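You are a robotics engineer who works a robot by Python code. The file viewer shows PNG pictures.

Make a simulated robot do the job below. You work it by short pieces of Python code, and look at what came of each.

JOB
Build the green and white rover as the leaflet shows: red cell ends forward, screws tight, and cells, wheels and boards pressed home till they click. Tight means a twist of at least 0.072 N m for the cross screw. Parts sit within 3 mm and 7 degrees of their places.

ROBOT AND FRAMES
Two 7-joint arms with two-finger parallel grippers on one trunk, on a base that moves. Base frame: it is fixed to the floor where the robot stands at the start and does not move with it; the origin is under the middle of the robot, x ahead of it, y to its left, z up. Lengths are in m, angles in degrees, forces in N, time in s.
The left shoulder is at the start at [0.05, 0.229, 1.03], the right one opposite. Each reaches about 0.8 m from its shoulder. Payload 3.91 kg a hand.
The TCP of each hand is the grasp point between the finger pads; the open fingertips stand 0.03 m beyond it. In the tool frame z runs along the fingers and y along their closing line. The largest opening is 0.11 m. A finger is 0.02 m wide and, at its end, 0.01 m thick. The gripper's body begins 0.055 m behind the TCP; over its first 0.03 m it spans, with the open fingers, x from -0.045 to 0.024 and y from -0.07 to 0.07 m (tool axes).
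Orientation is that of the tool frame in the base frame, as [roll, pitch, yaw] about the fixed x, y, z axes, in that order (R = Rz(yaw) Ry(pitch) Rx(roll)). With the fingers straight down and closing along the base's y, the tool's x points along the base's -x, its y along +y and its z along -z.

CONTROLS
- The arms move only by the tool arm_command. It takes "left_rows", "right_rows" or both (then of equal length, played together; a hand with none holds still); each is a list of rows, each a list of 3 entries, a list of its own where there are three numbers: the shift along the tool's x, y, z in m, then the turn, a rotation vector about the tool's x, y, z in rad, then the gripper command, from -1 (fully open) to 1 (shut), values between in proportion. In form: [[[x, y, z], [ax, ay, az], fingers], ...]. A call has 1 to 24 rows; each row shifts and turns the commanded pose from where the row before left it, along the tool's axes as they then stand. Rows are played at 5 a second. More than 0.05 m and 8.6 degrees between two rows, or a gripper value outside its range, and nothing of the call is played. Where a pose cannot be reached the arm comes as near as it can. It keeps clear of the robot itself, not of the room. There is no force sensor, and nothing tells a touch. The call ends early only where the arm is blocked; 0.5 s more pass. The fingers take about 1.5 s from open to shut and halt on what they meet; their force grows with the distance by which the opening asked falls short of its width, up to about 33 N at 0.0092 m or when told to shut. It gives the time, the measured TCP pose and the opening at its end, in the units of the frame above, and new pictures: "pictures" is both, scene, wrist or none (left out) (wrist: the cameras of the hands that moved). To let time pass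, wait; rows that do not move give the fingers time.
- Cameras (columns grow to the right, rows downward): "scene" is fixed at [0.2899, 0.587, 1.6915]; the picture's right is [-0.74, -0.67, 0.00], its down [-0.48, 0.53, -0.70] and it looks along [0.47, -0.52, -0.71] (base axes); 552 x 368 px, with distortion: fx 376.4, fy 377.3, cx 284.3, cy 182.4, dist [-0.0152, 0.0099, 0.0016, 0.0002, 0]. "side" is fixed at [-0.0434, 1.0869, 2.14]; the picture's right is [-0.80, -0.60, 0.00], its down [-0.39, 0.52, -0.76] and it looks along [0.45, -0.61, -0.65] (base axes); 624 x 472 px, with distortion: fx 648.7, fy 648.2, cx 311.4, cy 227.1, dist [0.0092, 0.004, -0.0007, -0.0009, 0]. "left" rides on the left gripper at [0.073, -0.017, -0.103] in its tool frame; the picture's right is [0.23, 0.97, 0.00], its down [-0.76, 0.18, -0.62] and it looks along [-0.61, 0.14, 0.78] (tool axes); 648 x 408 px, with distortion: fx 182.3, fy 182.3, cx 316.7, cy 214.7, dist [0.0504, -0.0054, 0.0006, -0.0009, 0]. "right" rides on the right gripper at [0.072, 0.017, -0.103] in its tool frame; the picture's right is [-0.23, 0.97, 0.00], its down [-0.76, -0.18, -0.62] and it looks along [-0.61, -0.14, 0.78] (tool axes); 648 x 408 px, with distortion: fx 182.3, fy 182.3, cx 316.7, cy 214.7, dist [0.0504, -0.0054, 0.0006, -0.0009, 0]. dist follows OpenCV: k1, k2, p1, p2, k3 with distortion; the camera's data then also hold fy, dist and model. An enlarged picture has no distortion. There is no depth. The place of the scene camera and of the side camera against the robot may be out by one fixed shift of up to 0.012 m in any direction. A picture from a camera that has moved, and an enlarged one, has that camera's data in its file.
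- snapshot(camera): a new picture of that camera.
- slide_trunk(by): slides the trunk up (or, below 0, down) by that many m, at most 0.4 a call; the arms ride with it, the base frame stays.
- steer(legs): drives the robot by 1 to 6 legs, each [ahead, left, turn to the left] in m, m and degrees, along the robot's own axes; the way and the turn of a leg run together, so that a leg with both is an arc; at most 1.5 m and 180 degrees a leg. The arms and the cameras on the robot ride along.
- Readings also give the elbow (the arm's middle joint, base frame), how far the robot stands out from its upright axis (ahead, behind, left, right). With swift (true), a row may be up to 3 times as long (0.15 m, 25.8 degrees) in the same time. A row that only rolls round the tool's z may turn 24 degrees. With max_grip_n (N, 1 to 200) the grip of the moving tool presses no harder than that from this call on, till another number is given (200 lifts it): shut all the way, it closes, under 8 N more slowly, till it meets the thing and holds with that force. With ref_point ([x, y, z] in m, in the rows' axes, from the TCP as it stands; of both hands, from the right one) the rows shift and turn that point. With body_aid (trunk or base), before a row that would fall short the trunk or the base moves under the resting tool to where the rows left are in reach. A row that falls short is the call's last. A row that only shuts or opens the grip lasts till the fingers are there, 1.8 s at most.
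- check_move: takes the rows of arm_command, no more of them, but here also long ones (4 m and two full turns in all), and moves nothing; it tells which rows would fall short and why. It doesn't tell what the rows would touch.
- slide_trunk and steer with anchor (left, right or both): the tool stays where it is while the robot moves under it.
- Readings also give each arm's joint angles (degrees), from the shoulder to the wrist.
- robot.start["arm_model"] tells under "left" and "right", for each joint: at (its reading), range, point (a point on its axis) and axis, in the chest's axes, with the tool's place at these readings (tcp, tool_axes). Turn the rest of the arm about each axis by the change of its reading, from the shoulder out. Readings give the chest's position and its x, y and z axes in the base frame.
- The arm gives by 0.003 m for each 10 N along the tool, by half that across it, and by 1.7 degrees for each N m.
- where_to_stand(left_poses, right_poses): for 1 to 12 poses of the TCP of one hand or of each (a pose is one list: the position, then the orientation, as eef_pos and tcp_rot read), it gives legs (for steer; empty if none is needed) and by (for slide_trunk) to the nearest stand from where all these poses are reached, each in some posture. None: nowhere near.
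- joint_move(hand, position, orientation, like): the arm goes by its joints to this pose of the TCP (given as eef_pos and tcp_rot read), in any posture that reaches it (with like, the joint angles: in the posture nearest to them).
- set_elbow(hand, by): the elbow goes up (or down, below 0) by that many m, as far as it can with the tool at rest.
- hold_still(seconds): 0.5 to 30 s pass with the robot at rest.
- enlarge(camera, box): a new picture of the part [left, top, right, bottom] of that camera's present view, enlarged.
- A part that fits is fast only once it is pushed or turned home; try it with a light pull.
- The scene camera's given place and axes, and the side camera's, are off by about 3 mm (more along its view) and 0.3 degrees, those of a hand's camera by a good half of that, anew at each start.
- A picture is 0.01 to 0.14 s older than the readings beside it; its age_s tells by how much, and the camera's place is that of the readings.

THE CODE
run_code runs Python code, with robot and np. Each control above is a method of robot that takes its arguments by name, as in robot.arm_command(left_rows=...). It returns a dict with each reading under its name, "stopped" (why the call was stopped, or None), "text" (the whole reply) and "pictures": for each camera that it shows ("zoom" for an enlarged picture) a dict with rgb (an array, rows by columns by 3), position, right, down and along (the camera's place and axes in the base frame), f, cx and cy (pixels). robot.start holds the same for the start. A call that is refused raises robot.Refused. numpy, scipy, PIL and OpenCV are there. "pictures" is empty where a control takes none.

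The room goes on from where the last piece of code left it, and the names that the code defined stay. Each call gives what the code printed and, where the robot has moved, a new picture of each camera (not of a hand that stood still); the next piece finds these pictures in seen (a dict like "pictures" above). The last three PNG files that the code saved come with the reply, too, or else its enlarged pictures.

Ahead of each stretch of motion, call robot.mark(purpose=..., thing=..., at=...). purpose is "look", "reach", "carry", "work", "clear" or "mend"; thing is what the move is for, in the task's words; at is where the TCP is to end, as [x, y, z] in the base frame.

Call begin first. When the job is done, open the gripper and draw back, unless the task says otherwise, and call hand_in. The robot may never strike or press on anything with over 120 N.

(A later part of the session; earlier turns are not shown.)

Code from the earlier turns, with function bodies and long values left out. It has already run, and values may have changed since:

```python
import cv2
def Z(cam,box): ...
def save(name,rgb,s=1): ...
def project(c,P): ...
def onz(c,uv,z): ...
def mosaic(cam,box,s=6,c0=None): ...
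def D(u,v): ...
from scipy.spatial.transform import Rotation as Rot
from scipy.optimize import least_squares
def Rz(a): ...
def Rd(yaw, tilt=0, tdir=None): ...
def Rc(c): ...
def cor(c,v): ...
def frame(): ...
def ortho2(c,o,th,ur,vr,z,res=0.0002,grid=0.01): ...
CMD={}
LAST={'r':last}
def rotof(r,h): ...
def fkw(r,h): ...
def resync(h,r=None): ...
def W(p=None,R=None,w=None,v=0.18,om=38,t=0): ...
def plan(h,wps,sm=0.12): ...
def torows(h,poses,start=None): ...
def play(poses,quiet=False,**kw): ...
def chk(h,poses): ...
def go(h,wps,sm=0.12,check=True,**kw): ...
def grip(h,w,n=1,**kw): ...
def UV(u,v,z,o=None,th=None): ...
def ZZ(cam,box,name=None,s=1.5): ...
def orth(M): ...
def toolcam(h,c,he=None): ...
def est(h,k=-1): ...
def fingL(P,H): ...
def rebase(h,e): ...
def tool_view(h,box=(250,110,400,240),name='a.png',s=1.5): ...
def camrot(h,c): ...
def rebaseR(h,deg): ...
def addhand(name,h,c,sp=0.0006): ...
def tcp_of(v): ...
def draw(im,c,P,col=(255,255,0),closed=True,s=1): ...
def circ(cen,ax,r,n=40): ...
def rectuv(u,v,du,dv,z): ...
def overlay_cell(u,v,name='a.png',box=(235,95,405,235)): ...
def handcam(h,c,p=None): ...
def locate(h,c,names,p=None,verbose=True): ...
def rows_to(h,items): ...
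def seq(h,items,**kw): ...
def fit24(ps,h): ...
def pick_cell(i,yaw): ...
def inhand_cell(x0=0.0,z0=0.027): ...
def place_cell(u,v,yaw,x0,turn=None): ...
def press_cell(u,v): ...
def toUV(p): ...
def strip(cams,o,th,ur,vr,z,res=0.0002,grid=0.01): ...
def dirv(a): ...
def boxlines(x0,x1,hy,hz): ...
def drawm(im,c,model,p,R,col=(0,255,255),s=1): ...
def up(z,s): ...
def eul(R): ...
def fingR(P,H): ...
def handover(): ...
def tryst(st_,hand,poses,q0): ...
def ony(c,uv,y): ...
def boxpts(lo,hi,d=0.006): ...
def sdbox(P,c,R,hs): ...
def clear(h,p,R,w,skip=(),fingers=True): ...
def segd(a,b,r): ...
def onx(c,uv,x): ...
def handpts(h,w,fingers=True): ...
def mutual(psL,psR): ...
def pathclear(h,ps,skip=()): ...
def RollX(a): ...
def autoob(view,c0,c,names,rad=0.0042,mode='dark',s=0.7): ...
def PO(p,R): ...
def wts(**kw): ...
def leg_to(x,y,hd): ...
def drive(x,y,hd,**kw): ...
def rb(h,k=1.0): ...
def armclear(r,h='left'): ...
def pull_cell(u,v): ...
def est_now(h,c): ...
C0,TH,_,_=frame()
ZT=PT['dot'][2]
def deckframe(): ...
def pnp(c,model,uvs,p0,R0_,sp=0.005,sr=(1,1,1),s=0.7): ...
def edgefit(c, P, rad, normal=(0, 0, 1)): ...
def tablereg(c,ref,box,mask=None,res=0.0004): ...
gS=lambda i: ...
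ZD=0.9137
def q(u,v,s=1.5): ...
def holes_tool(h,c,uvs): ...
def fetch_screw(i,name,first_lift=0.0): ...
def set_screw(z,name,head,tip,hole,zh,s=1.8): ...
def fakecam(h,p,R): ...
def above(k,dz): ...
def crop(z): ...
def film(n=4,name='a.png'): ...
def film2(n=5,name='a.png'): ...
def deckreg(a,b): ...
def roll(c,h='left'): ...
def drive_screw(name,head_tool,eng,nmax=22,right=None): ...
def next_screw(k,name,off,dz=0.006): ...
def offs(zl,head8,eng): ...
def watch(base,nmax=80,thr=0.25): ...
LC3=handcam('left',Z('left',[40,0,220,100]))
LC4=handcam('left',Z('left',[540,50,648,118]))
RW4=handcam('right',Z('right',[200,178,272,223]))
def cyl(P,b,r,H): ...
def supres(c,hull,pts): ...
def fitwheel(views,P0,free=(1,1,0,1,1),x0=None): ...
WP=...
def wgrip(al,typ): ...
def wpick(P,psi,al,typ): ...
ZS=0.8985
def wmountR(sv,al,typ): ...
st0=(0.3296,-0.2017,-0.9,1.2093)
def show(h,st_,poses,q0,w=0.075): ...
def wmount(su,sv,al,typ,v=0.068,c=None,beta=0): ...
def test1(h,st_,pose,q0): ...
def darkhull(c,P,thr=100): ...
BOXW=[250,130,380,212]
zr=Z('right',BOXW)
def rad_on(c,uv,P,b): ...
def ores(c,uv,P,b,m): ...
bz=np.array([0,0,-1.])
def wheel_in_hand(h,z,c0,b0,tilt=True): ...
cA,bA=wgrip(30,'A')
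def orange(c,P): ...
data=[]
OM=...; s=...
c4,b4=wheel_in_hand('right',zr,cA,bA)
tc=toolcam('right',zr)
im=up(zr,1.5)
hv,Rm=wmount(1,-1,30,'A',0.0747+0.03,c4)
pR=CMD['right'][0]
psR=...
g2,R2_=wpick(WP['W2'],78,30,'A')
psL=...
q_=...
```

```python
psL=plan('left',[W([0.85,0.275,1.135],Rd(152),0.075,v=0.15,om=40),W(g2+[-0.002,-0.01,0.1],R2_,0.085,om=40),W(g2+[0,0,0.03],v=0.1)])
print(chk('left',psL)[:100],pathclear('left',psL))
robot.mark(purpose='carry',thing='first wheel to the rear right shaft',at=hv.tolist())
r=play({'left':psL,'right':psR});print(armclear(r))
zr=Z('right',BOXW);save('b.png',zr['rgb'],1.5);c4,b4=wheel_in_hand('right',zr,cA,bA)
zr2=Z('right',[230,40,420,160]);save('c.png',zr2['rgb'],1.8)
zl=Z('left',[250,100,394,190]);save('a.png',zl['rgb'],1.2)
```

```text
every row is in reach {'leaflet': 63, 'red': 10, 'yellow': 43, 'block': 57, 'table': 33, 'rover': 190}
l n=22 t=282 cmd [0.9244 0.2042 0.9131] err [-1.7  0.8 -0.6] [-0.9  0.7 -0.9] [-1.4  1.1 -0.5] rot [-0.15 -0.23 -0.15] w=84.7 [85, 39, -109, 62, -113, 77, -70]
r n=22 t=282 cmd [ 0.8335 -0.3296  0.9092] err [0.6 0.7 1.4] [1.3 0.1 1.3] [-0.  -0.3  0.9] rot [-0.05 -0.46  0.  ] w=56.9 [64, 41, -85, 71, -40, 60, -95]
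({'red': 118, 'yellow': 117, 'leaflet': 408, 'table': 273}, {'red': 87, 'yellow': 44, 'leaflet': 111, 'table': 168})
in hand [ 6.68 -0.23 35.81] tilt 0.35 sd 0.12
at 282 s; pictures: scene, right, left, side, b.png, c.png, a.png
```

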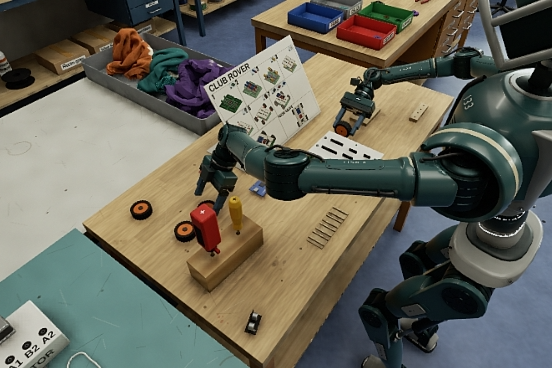

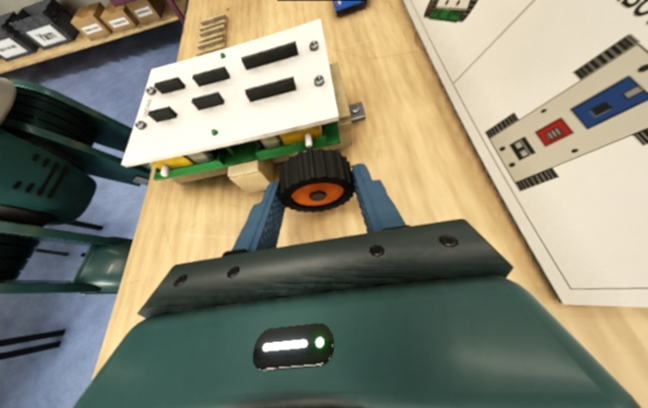

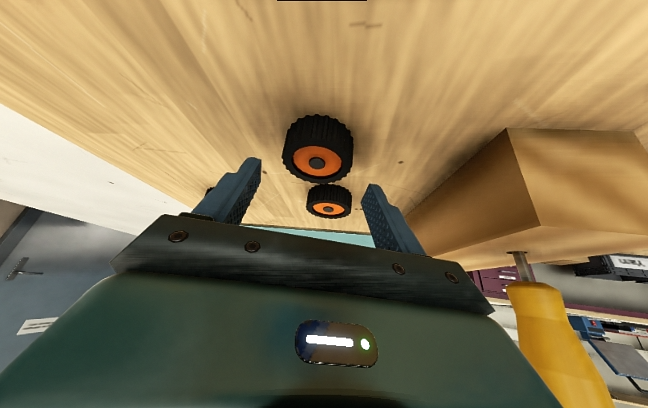

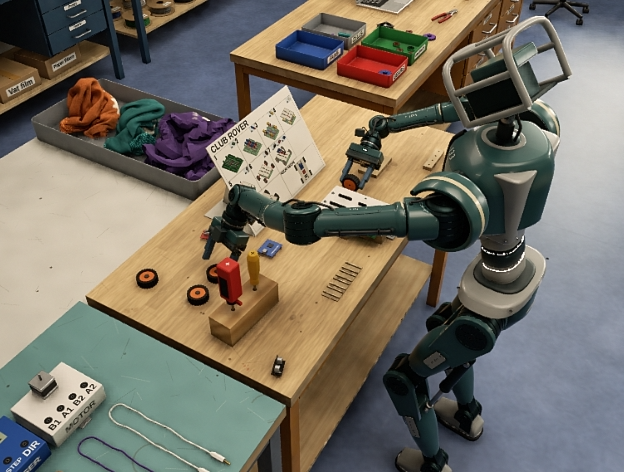

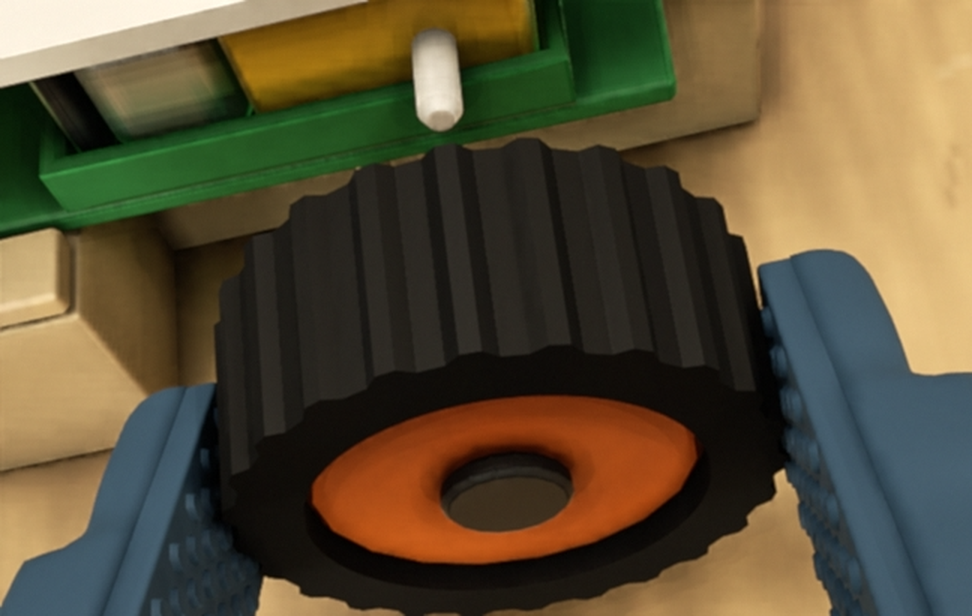

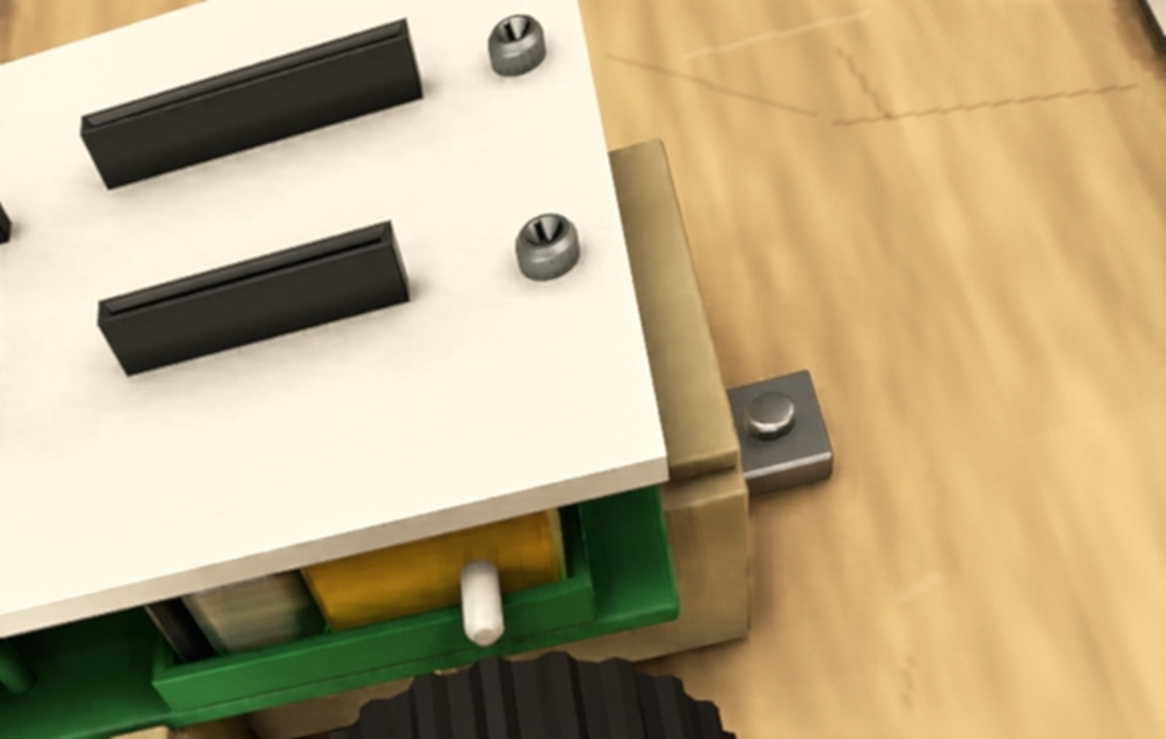

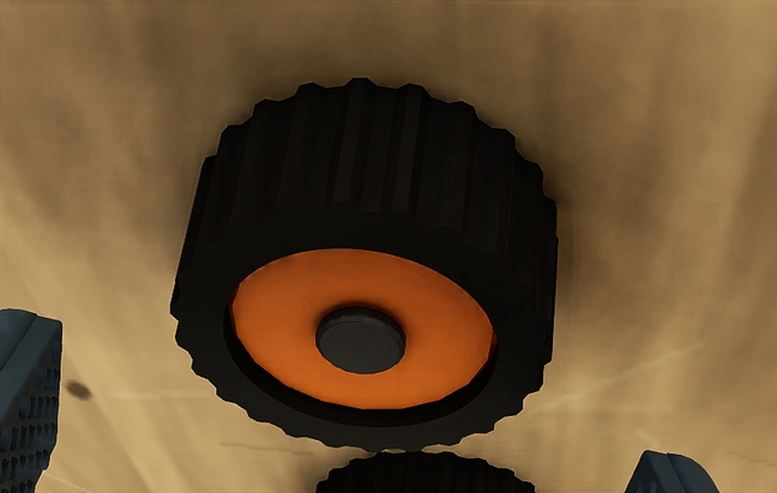

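```python
from scipy.ndimage import map_coordinates
def shiftcam(cc,x):
    d=dict(cc);Rr=Rot.from_rotvec(x[3:6]).as_matrix() if len(x)>3 else np.eye(3);d.update(position=cc['position']+x[:3],right=Rr@cc['right'],down=Rr@cc['down'],along=Rr@cc['along']);return d
DU,DV=0.100,0.066
def deckedges(cc,rng=14,only=None):
    g=cv2.GaussianBlur(cc['rgb'].astype(np.float32)[...,2],(0,0),0.8);obs=[];hh,ww=g.shape
    cu,cv_=(Rz(-TH)@(cc['position']-UV(0,0,ZD)))[:2]
    for k,(ax,s) in enumerate([('u',1),('u',-1),('v',1),('v',-1)]):
        if only is not None and k not in only: continue
        near=(cu*s>DU) if ax=='u' else (cv_*s>DV);zz_=ZD-0.004*near
        for t in np.linspace(-0.94,0.94,25):
            uvv=(s*DU,t*DV) if ax=='u' else (t*DU,s*DV);P=UV(*uvv,zz_);T=dirv(TH+90) if ax=='u' else dirv(TH)
            a,b=project(cc,[P,P+T*0.002]);tn=(b-a)/np.linalg.norm(b-a);n=np.array([-tn[1],tn[0]])
            if n@(project(cc,UV(0,0,ZD))[0]-a)>0:n=-n
            ss=np.arange(-rng,rng+.01,0.25);pp=a+np.outer(ss,n)
            if pp.min()<3 or pp[:,0].max()>ww-4 or pp[:,1].max()>hh-4: continue
            pr=np.mean([map_coordinates(g,(pp+j*tn).T[::-1],order=1) for j in(-2,0,2)],0);dv=-np.gradient(pr)
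            i=dv.argmax()
            if 4<i<len(ss)-5 and pr[max(i-10,0)]-pr[min(i+10,len(ss)-1)]>35 and pr[max(i-10,0)]>120: obs.append((k,ax,s,t,zz_,pp[i],n))
    return obs
def deckfit(cc,size=False,rng=14,only=None,rs=0.15,show=None):
    obs=deckedges(cc,rng,only)
    def f(x):
        d=shiftcam(cc,x[:6]);du,dv=(DU+x[6],DV+x[7]) if size else (DU,DV)
        P=np.array([UV(*((s*du,t*dv) if ax=='u' else (t*du,s*dv)),z_) for k,ax,s,t,z_,p,n in obs])
        return np.r_[((project(d,P)-np.array([o[5] for o in obs]))*np.array([o[6] for o in obs])).sum(1)/0.6,x[:3]/0.002,x[3:6]/np.radians(rs),x[6:]/0.003]
    s=least_squares(f,np.zeros(8),x_scale=1e-3,loss='soft_l1')
    print('deckfit n',np.bincount([o[0] for o in obs],minlength=4),'shift',(s.x[:3]*1e3).round(2),'rot',np.degrees(s.x[3:6]).round(2),'size',(s.x[6:]*1e3).round(2),'sd',(np.std(s.fun[:-8])*0.6).round(2))
    d=shiftcam(cc,s.x[:6])
    if show:
        im=cc['rgb'].copy()
        for o in obs: cv2.circle(im,tuple(np.round(o[5]).astype(int).tolist()),2,(255,0,0),-1)
        save(show,im)
    return d,s.x
m=mosaic('right',[110,0,380,200],4);cc=handcam('right',m);d,x=deckfit(cc,True,show='a.png');d,x=deckfit(cc)
```

```text
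deckfit n [25 25 25 25] shift [ 2.53  0.54 -0.81] rot [ 0.12 -0.09  0.77] size [-0.23  0.41] sd 0.14
deckfit n [25 25 25 25] shift [ 3.11  1.19 -0.17] rot [-0.09 -0.03  0.86] size [0. 0.] sd 0.34
at 282 s; pictures: a.png
```

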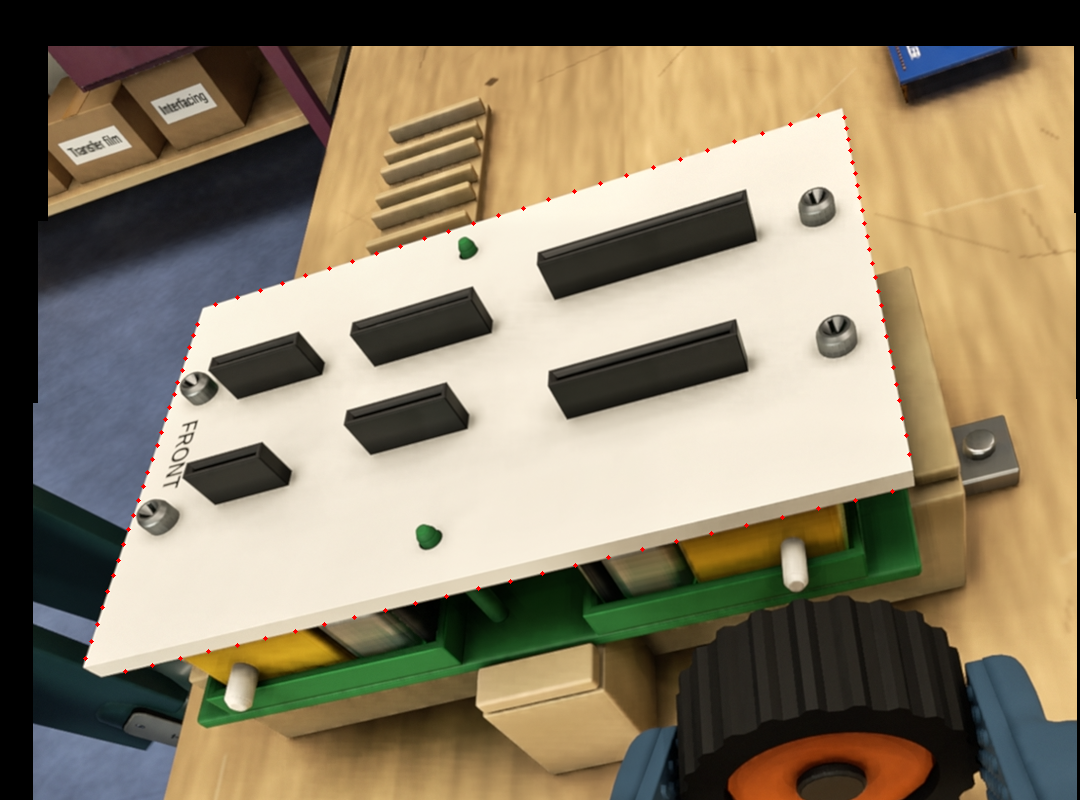

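```python
DU,DV=0.0998,0.0663
d,x=deckfit(cc,rs=0.5)
def touv(P): return np.r_[(Rz(-TH)@(np.array(P)-C0))[:2],P[2]]
dz_=shiftcam(handcam('right',zr),x[:6])
for z_ in(0.8975,0.8985,0.8995):
    print(z_,'tip',(touv(onz(dz_,q(441,118,1.5),z_))*1e3).round(1),'base',(touv(onz(dz_,q(434,47,1.5),z_))*1e3).round(1),'front tip',(touv(onz(d,(237,702),z_))*1e3).round(1))
im=up(zr,1.5)
for v_,rr_ in[(0.0627,0.00275),(0.0737,0.00275),(0.0747,0.0017)]:
    cv2.polylines(im,[np.round((project(dz_,circ(UV(0.0716,-v_,ZS),dirv(TH+90),rr_))*1.5+0.25)*16).astype(np.int32)],True,(255,0,0),1,cv2.LINE_AA,4)
save('a.png',im[0:170,330:600],4)
```

```text
deckfit n [25 25 25 25] shift [ 2.62  0.7  -0.69] rot [ 0.08 -0.08  0.79] size [0. 0.] sd 0.16
0.8975 tip [ 71.4 -73.7 897.5] base [ 71.5 -62.7 897.5] front tip [-73.2 -71.8 897.5]
0.8985 tip [ 71.6 -74.6 898.5] base [ 71.6 -63.8 898.5] front tip [-71.9 -72.7 898.5]
0.8995 tip [ 71.7 -75.5 899.5] base [ 71.8 -64.8 899.5] front tip [-70.6 -73.7 899.5]
at 282 s; pictures: a.png
```

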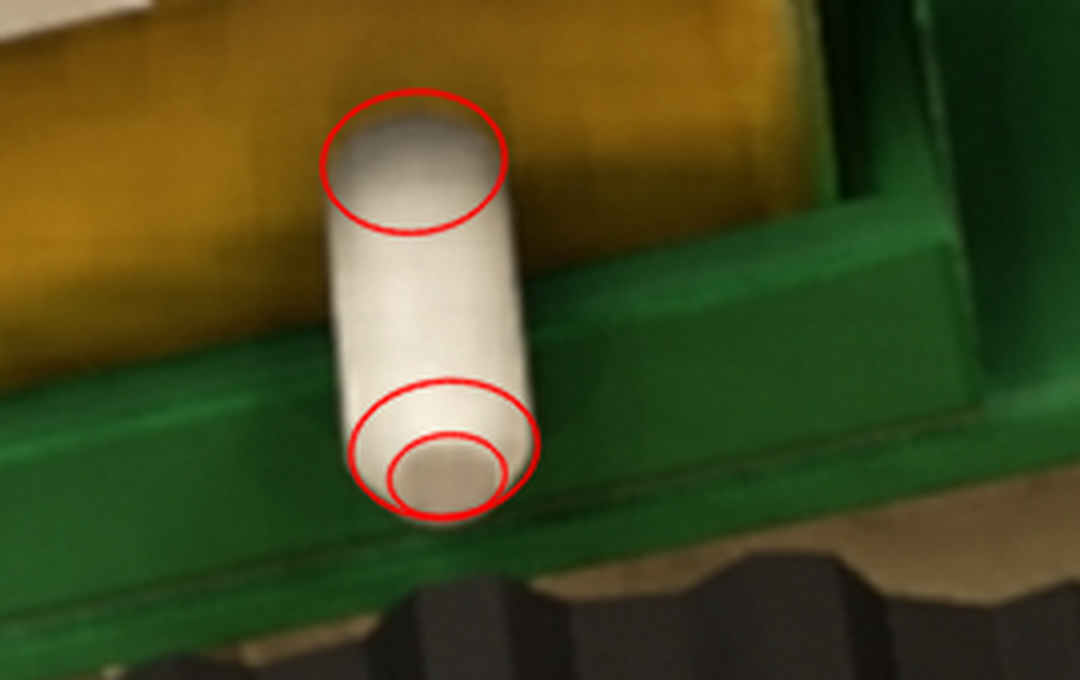

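```python
def to_tool(h,d,P):
    tc=toolcam(h,d);return tc['position']+Rc(tc)@(Rc(d).T@(np.array(P)-d['position']))
def shaft_err(h,d,tipuv,c,b):
    # world shift that brings the wheel's inner face centre onto the shaft tip; as (u,v,z)
    t=to_tool(h,d,UV(*tipuv));R=CMD[h][1];dw=R@(t-c);bw=R@b;al=dw@bw;lat=dw-al*bw
    print('gap %.1f'%(al*1e3),'lateral u,v,z',(Rz(-TH)@lat*1e3).round(2));return al,lat,bw
c4=np.array([0.0073,0.0,0.0347]);b4=bA;tip4=(0.0716,-0.0746,0.8984)
al,lat,bw=shaft_err('right',d,tip4,c4,b4)
cw=handcam('left',zl);uv=orange(cw,WP['W2']+[0,0,0.02])
def wheel_on_table(cw,P,fixz=False):
    uv=orange(cw,P+[0,0,0.02]);s=least_squares(lambda x:np.r_[ores(cw,uv,x,bz,OM)/0.15,(x[2]-ZT)/0.00005],P,x_scale=1e-3,loss='soft_l1' );s=least_squares(lambda x:ores(cw,uv,np.r_[x,ZT],bz,OM),s.x[:2],x_scale=1e-3,loss='soft_l1',f_scale=0.2);print('wheel',s.x.round(4),np.std(s.fun).round(2));return np.r_[s.x,ZT]
WP['W2']=wheel_on_table(cw,WP['W2'])
eL=est('left')[0]-CMD['left'][0];g2,R2_=wpick(WP['W2'],78,30,'A');g2c=g2-eL;print(g2c-CMD['left'][0])
psL=plan('left',[W(g2c+[0,0,0.008],w=0.075,v=0.025),W(g2c,w=0.068,v=0.015)],sm=0.08)
pR=CMD['right'][0]+lat+bw*(al-0.002)
psR=plan('right',[W(pR-bw*0.012,v=0.03),W(pR,v=0.015)],sm=0.08)
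robot.mark(purpose='carry',thing='first wheel to the rear right shaft',at=pR.tolist())
r=play({'left':psL,'right':psR});print(armclear(r))
m=mosaic('right',[80,0,380,200],4);d,x=deckfit(shiftcam(handcam('right',m),x[:6]),rs=0.3,show='a.png');al,lat,bw=shaft_err('right',d,tip4,c4,b4)
zl=Z('left',[250,130,380,212]);save('b.png',zl['rgb'],1.2);wheel_in_hand('left',zl,cA,bA)
```

```text
gap 29.6 lateral u,v,z [-1.84  0.   -0.22]
wheel [0.9269 0.2158] 0.11
[ 0.0014 -0.0006 -0.0293]
l n=9 t=284 cmd [0.9258 0.2036 0.8838] err [-0.8  1.2 -0.7] [ 0.2  0.1 -1.4] [ 0.2  0.6 -1.4] rot [-0.13 -0.15 -0.1 ] w=68.3 [82, 36, -109, 57, -113, 74, -70]
r n=9 t=284 cmd [ 0.8287 -0.3023  0.909 ] err [ 1.8 -1.   1.3] [ 1.  -1.2 -0.8] [-0.5 -2.2  0.1] rot [-0.24 -0.53  0.01] w=56.9 [64, 39, -86, 73, -41, 57, -93]
({'red': 113, 'yellow': 103, 'leaflet': 392, 'table': 257}, {'red': 86, 'yellow': 34, 'leaflet': 95, 'table': 138})
deckfit n [25 25 25 17] shift [ 0.07  0.46 -0.82] rot [-0.04  0.16  0.07] size [0. 0.] sd 0.16
gap 3.2 lateral u,v,z [-0.04 -0.    1.69]
in hand [ 7.17  1.23 34.81] tilt 0.3 sd 0.17
at 284 s; pictures: scene, right, left, side, a.png, b.png
```

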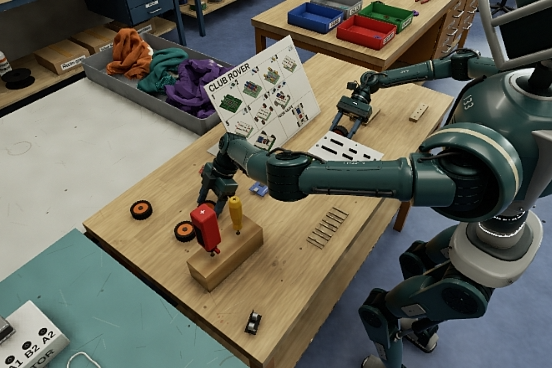

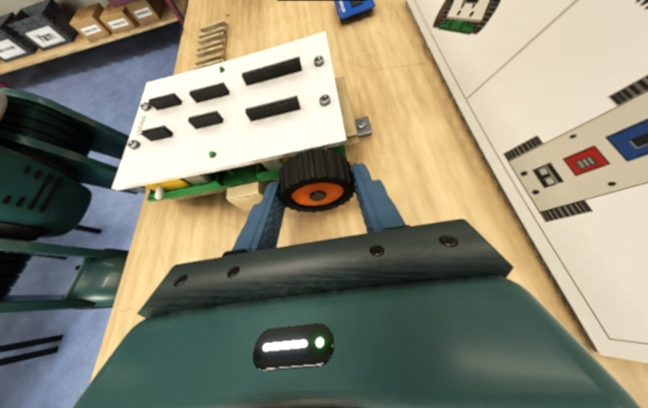

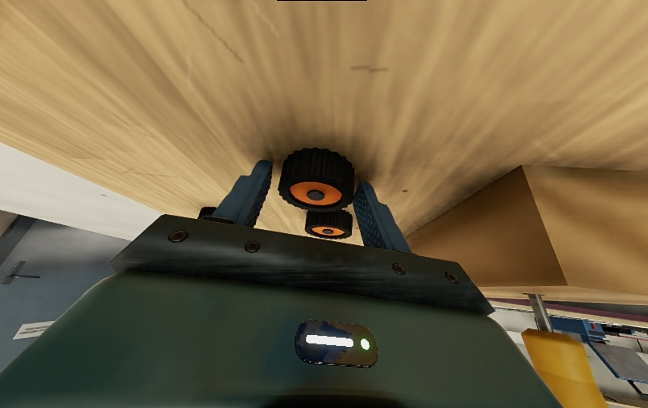

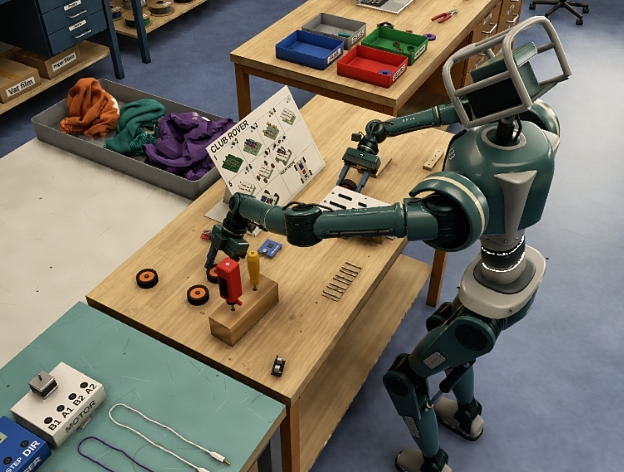

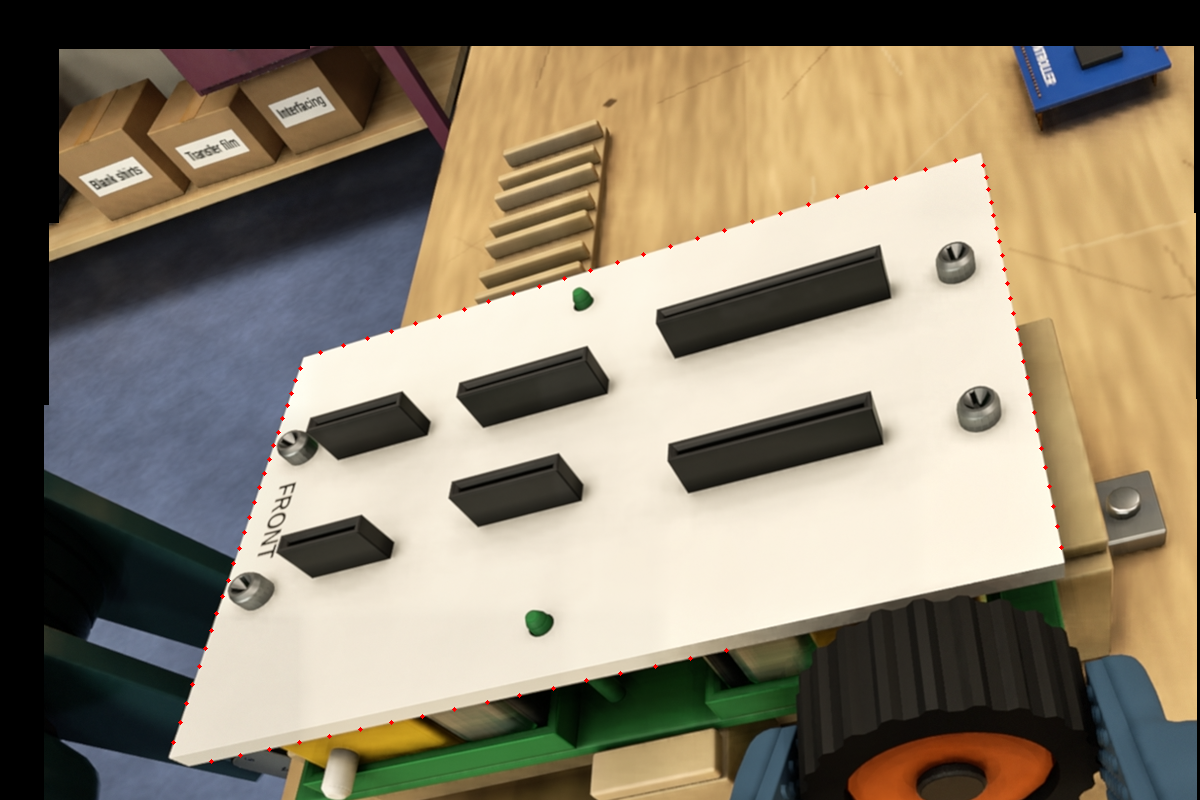

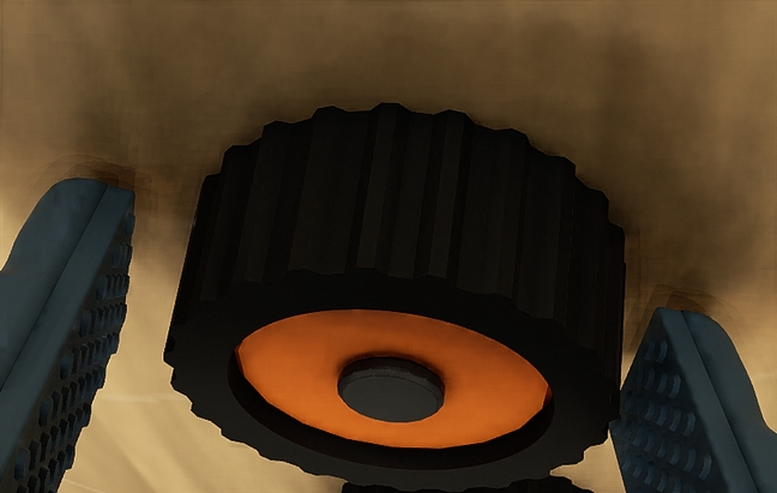

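```python
XD={'right':x[:6]*0+np.r_[0.0026,0.0009,-0.001,0.0,0.0,np.radians(0.83)]}
def look_deck(h,box,s=4,show=None,**kw):
    m=mosaic(h,box,s);c0=shiftcam(handcam(h,m),XD[h]);d,x=deckfit(c0,rs=0.3,show=show,**kw);return d
pR=CMD['right'][0]+lat
robot.mark(purpose='work',thing='press the first wheel onto its shaft',at=(pR+bw*(al+0.0067)).tolist())
psR=plan('right',[W(pR+bw*0.001,t=0.3),W(pR+bw*(al+0.0067),v=0.008)],sm=0.06)
r=play({'left':[(CMD['left'][0],CMD['left'][1],0.0)],'right':psR})
d=look_deck('right',[80,0,380,212],show='a.png');al,lat,bw=shaft_err('right',d,tip4,c4,b4)
zr=Z('right',BOXW);wheel_in_hand('right',zr,cA,bA)
zl=Z('left',[250,130,380,212]);c2,b2=wheel_in_hand('left',zl,cA,bA)
```

```text
l n=8 t=286 cmd [0.9258 0.2036 0.8838] err [-0.8  1.2 -0.7] [ 0.3  0.6 -1.3] [ 0.2  0.6 -1.4] rot [-0. -0.  0.] w=56.8 [82, 36, -109, 57, -113, 74, -70]
r n=8 t=286 cmd [ 0.8275 -0.2924  0.9107] err [ 1.2 -0.5 -0.9] [ 1.  -1.1 -0.8] [-0.2 -0.5 -0.3] rot [-0.15 -0.47  0.1 ] w=56.9 [64, 38, -86, 74, -42, 55, -91]
deckfit n [25 25 25 17] shift [-0.23 -1.32  0.57] rot [0.11 0.   0.07] size [0. 0.] sd 0.17
gap -6.1 lateral u,v,z [ 0.19  0.   -0.23]
in hand [ 6.84 -0.16 35.57] tilt 0.34 sd 0.13
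in hand [ 6.9   0.04 34.75] tilt 0.34 sd 0.28
at 286 s; pictures: scene, right, left, side, a.png
```

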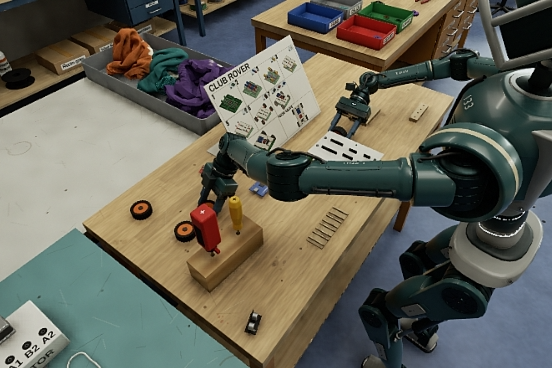

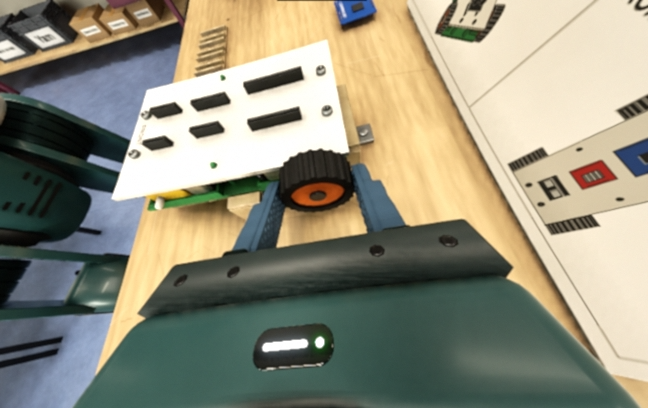

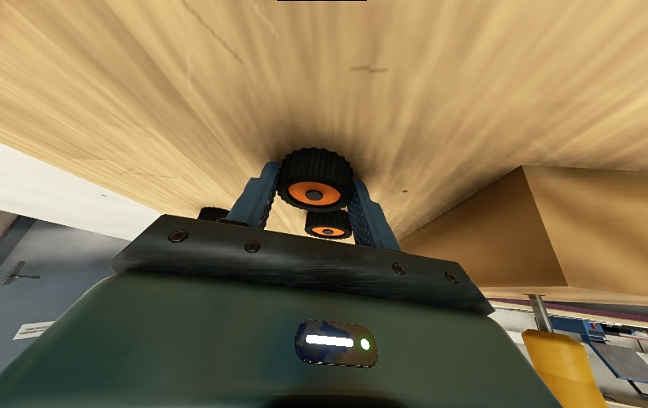

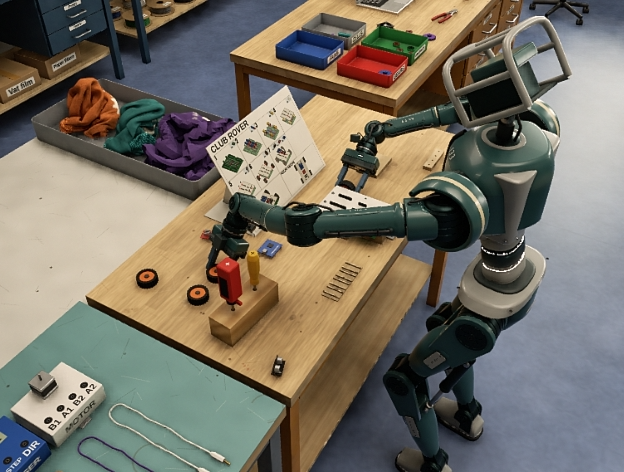

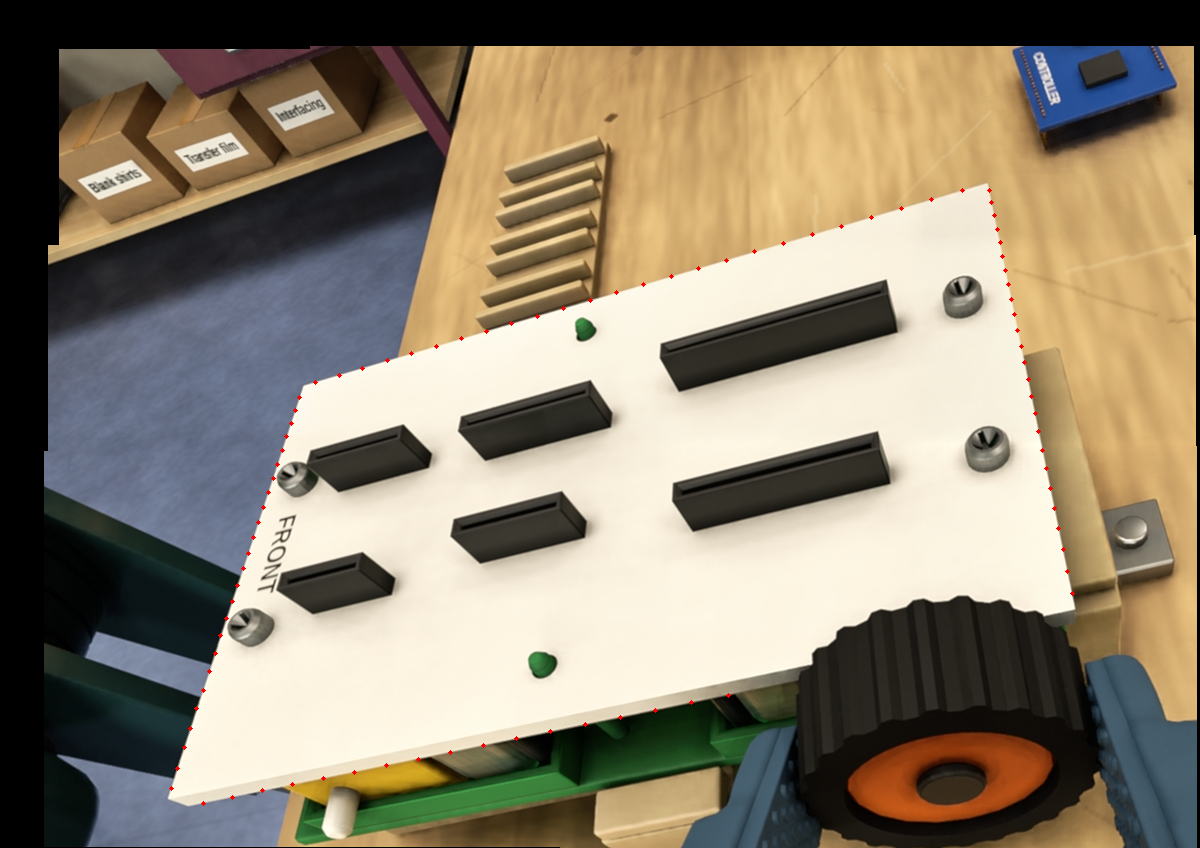

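```python
def give(h,b,F):
    R=CMD[h][1];return R@(np.array([0.15e-3,0.15e-3,0.3e-3])*b*F)
pR0=CMD['right'][0].copy()
r=go('right',[W(pR0+bw*0.0018,t=0.3),W(pR0+bw*0.0018+give('right',b4,26),t=1.0),W(t=0.3)],sm=0.06,check=False)
d=look_deck('right',[80,0,380,212],show='a.png');al,lat,bw=shaft_err('right',d,tip4,c4,b4)
zr=Z('right',BOXW);wheel_in_hand('right',zr,cA,bA);print((est('right')[0]-CMD['right'][0])@bw*1e3)
```

```text
r n=9 t=288 cmd [ 0.8266 -0.2839  0.909 ] err [ 3.1 -6.8  1.2] [ 1.7 -6.8  1.9] [ 0.1 -6.1  1.2] rot [-0.05 -0.41 -0.01] w=56.9 [64, 38, -86, 73, -42, 55, -91]
deckfit n [25 25 25 17] shift [-2.47 -2.94 -0.46] rot [ 0.12 -0.07 -1.28] size [0. 0.] sd 0.19
gap -7.7 lateral u,v,z [0.25 0.   0.39]
in hand [ 6.95 -0.14 35.39] tilt 0.31 sd 0.12
-6.724081866026758
at 288 s; pictures: scene, right, side, a.png
```

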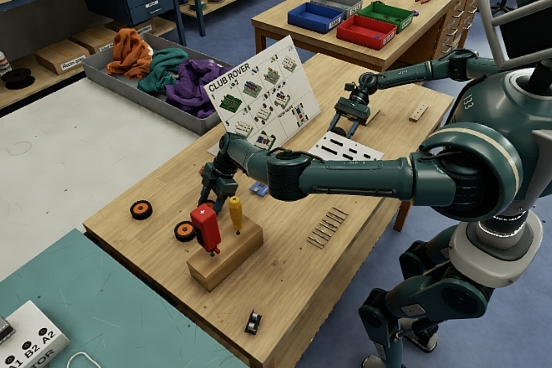

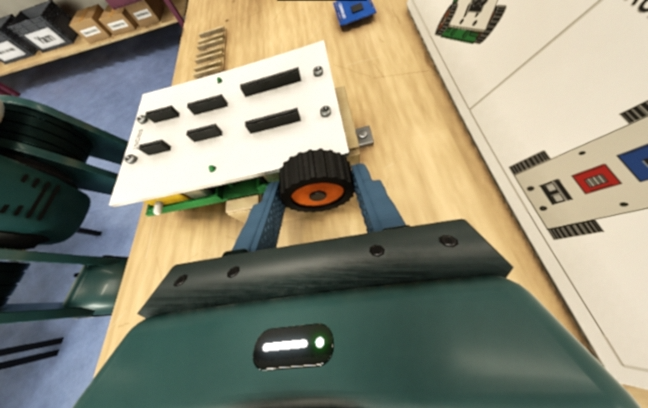

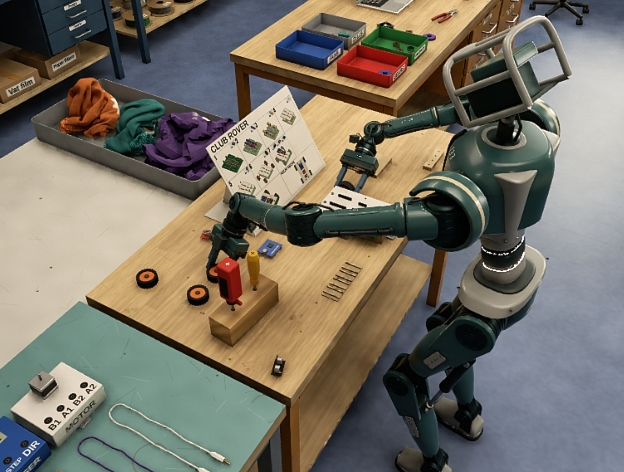

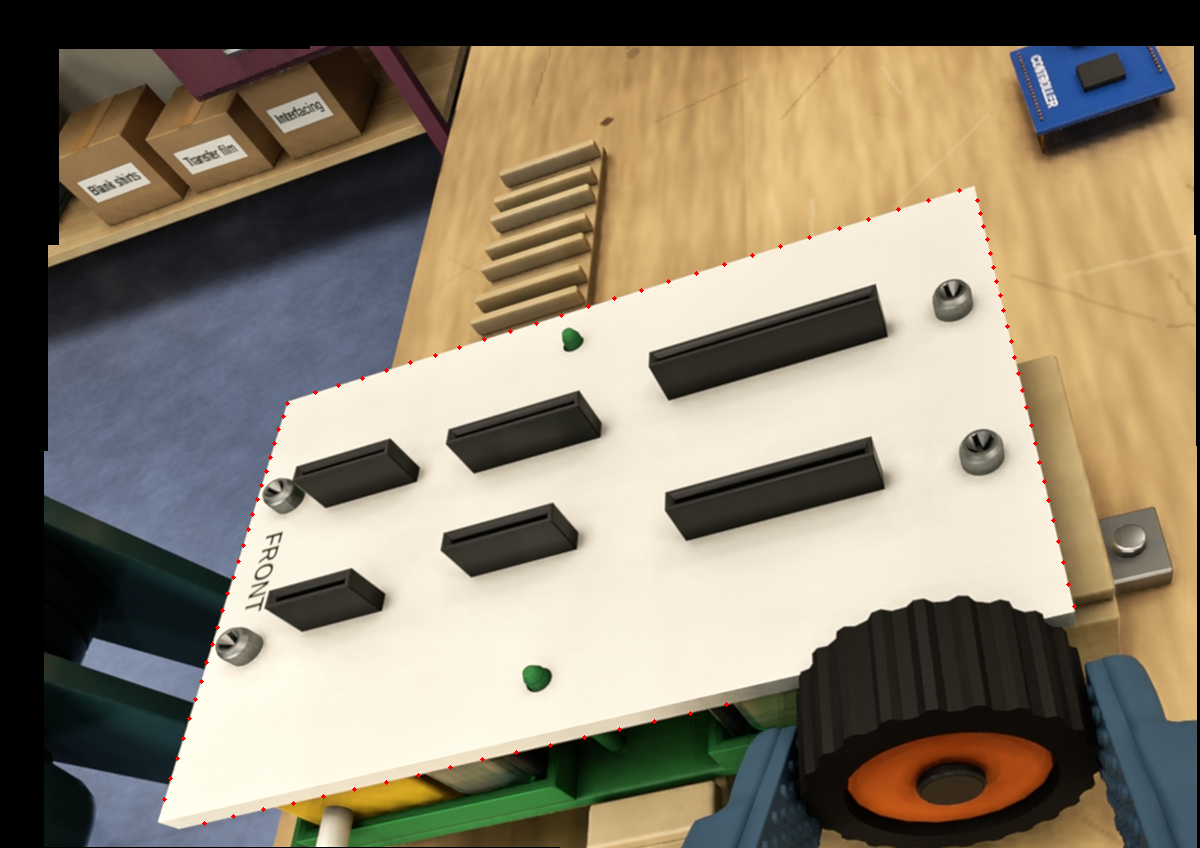

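```python
pU=CMD['right'][0]-give('right',b4,26)
r=go('right',[W(pU,t=0.5)],sm=0.05,check=False)
r=play({'right':[(pU,CMD['right'][1],0.0)]*3+plan('right',[W(pU-bw*0.008,v=0.012)],sm=0.05)},max_grip_n=3)
d=look_deck('right',[80,0,380,212],show='a.png');zr=Z('right',BOXW);cx_,bx_=wheel_in_hand('right',zr,cA,bA);al,lat,bw=shaft_err('right',d,tip4,cx_,b4);print((est('right')[0]-CMD['right'][0])@bw*1e3)
```

```text
r n=4 t=289 cmd [ 0.8273 -0.2907  0.9107] err [ 0.1  0.5 -0.3] [ 2.4 -0.6 -1. ] [-0.6 -1.3 -0.4] rot [ 0.04 -0.35 -0.13] w=56.9 [64, 38, -86, 74, -42, 55, -91]
r n=8 t=291 cmd [ 0.8282 -0.2986  0.9107] err [-0.5  3.9 -0.1] [-0.5  3.8  2. ] [-1.6  1.7 -0.6] rot [ 0.05 -0.4   0.49] w=57.8 [65, 38, -88, 73, -40, 56, -93]
deckfit n [25 25 25 20] shift [ 0.89  0.58 -0.28] rot [0.13 0.03 0.16] size [0. 0.] sd 2.62
in hand [ 6.46 -0.22 37.66] tilt -0.15 sd 0.32
gap -7.8 lateral u,v,z [ 0.51 -0.    1.54]
3.198131378130779
at 291 s; pictures: scene, right, side, a.png
```

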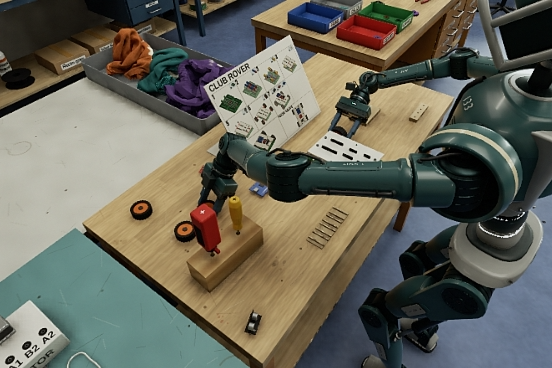

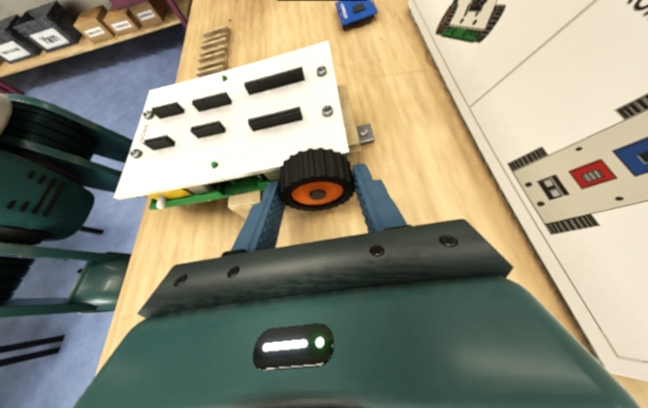

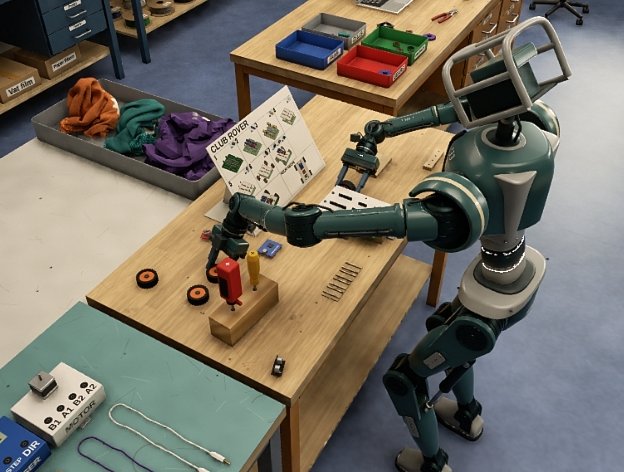

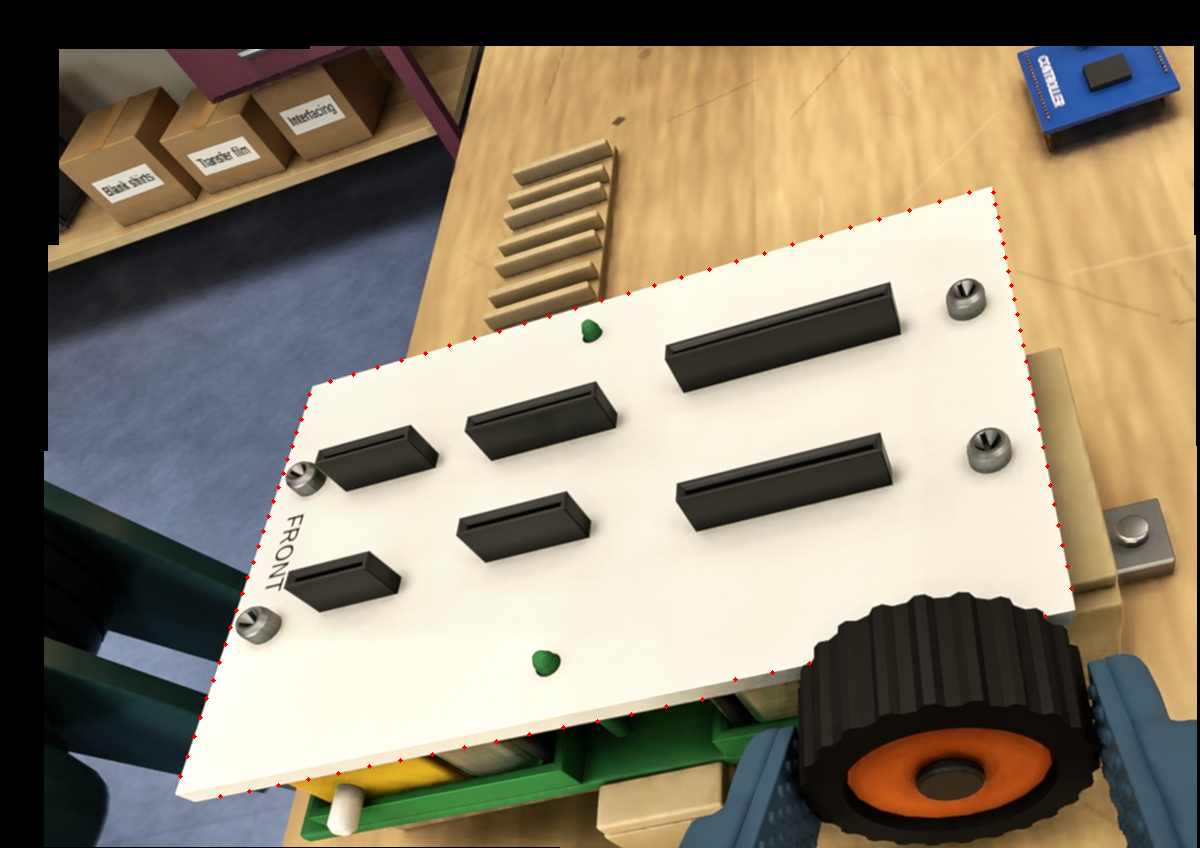

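```python
pR=CMD['right'][0];RRm=CMD['right'][1]
robot.mark(purpose='clear',thing='first wheel',at=(pR-bw*0.04).tolist())
r=play({'right':[(pR+bw*0.002,RRm,0.076)]*2},max_grip_n=200)
psR=plan('right',[W(pR-bw*0.035+[0,0,0.012],v=0.08),W([0.70,-0.49,1.03],Rd(-84,20,96),0.05,v=0.12)])
c2=np.array([0.007,0,0.0349]);hv,Rm=wmount(-1,1,30,'A',0.0747+0.031,c2);pL=CMD['left'][0]
psL=plan('left',[W(pL+[-0.003,-0.01,0.05],v=0.09),W([0.86,0.08,0.99],Rd(85,0),om=40),W(hv+[0.02,0.025,0.05],Rm,om=40),W(hv,v=0.08)],sm=0.12)
print(len(psL),len(psR),chk('left',psL)[:200],chk('right',psR)[:200],pathclear('left',[(p,R,0.058) for p,R,w in psL]),pathclear('right',psR))
q_=LAST['r']['left_joint angles']
for p,R,w in psL[::3]+psL[-1:]:
    o=test1('left',st0,(p,R),q_);q_=o[1];print(o)
```

```text
r n=2 t=292 cmd [ 0.828  -0.2966  0.9107] err [-0.7  0.7 -0.2] [-0.3  0.8  2.6] [0.4 0.2 0.5] rot [-0.2  -0.02  0.28] w=75.8 [65, 38, -88, 73, -40, 56, -92]
20 14 every row is in reach every row is in reach {'leaflet': 52, 'red': 108, 'yellow': 48, 'block': 60, 'table': 8, 'rover': 42} {'leaflet': 101, 'red': 573, 'yellow': 498, 'block': 456, 'table': 39, 'rover': 12}
(np.True_, [80, 38, -104, 58, -117, 77, -71], 37)
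(np.True_, [86, 41, -103, 67, -113, 83, -69], 65)
(np.True_, [90, 47, -97, 81, -94, 85, -61], 98)
(np.True_, [81, 59, -86, 98, -82, 75, -54], 83)
(np.True_, [63, 70, -77, 113, -70, 54, -57], 64)
(np.True_, [43, 75, -71, 121, -54, 34, -75], 88)
(np.True_, [35, 71, -70, 121, -60, 30, -75], 104)
(np.True_, [32, 70, -67, 120, -62, 30, -74], 101)
at 292 s; pictures: scene, right, side
```

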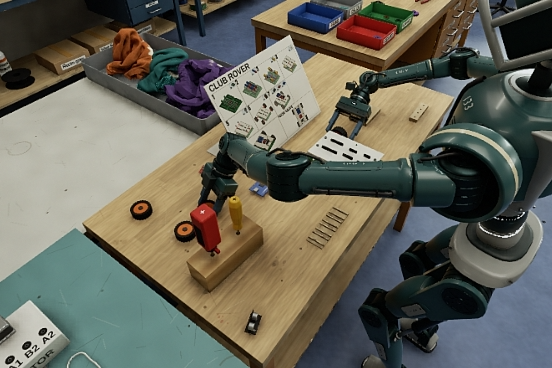

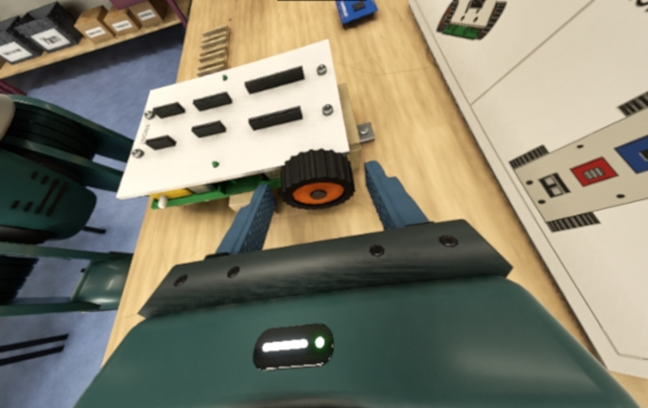

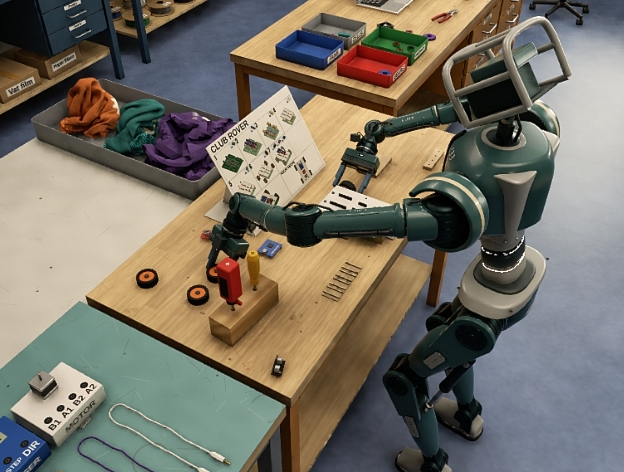

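```python
robot.mark(purpose='carry',thing='second wheel to the front left shaft',at=hv.tolist())
r=play({'left':psL,'right':psR});print(armclear(r))
XD['left']=np.r_[0,0,0,0,0,np.radians(0.6)]
zl=Z('left',BOXW);save('b.png',zl['rgb'],1.5);wheel_in_hand('left',zl,cA,bA)
m=mosaic('left',[250,0,560,212],4);save('a.png',m['rgb'])
```

```text
l n=20 t=296 cmd [ 0.6611 -0.069   0.9099] err [-0.6  1.5 -2.1] [ 0.6  1.5 -2.3] [-0.3  0.4 -1.7] rot [ 0.22 -0.18 -0.17] w=56.8 [51, 71, -90, 120, -51, 25, -83]
r n=20 t=296 cmd [ 0.7  -0.49  1.03] err [0.9 0.1 0.1] [1.1 0.5 0.5] [-1.8  0.2 -0.1] rot [-0.06 -0.38 -0.14] w=50.3 [93, 77, -93, 117, -73, 78, -58]
({'red': 208, 'yellow': 229, 'leaflet': 555, 'table': 228}, {'red': 143, 'yellow': 104, 'leaflet': 288, 'table': 94})
in hand [-0.4   1.53 47.87] tilt 3.07 sd 0.66
at 297 s; pictures: scene, right, left, side, b.png, a.png
```

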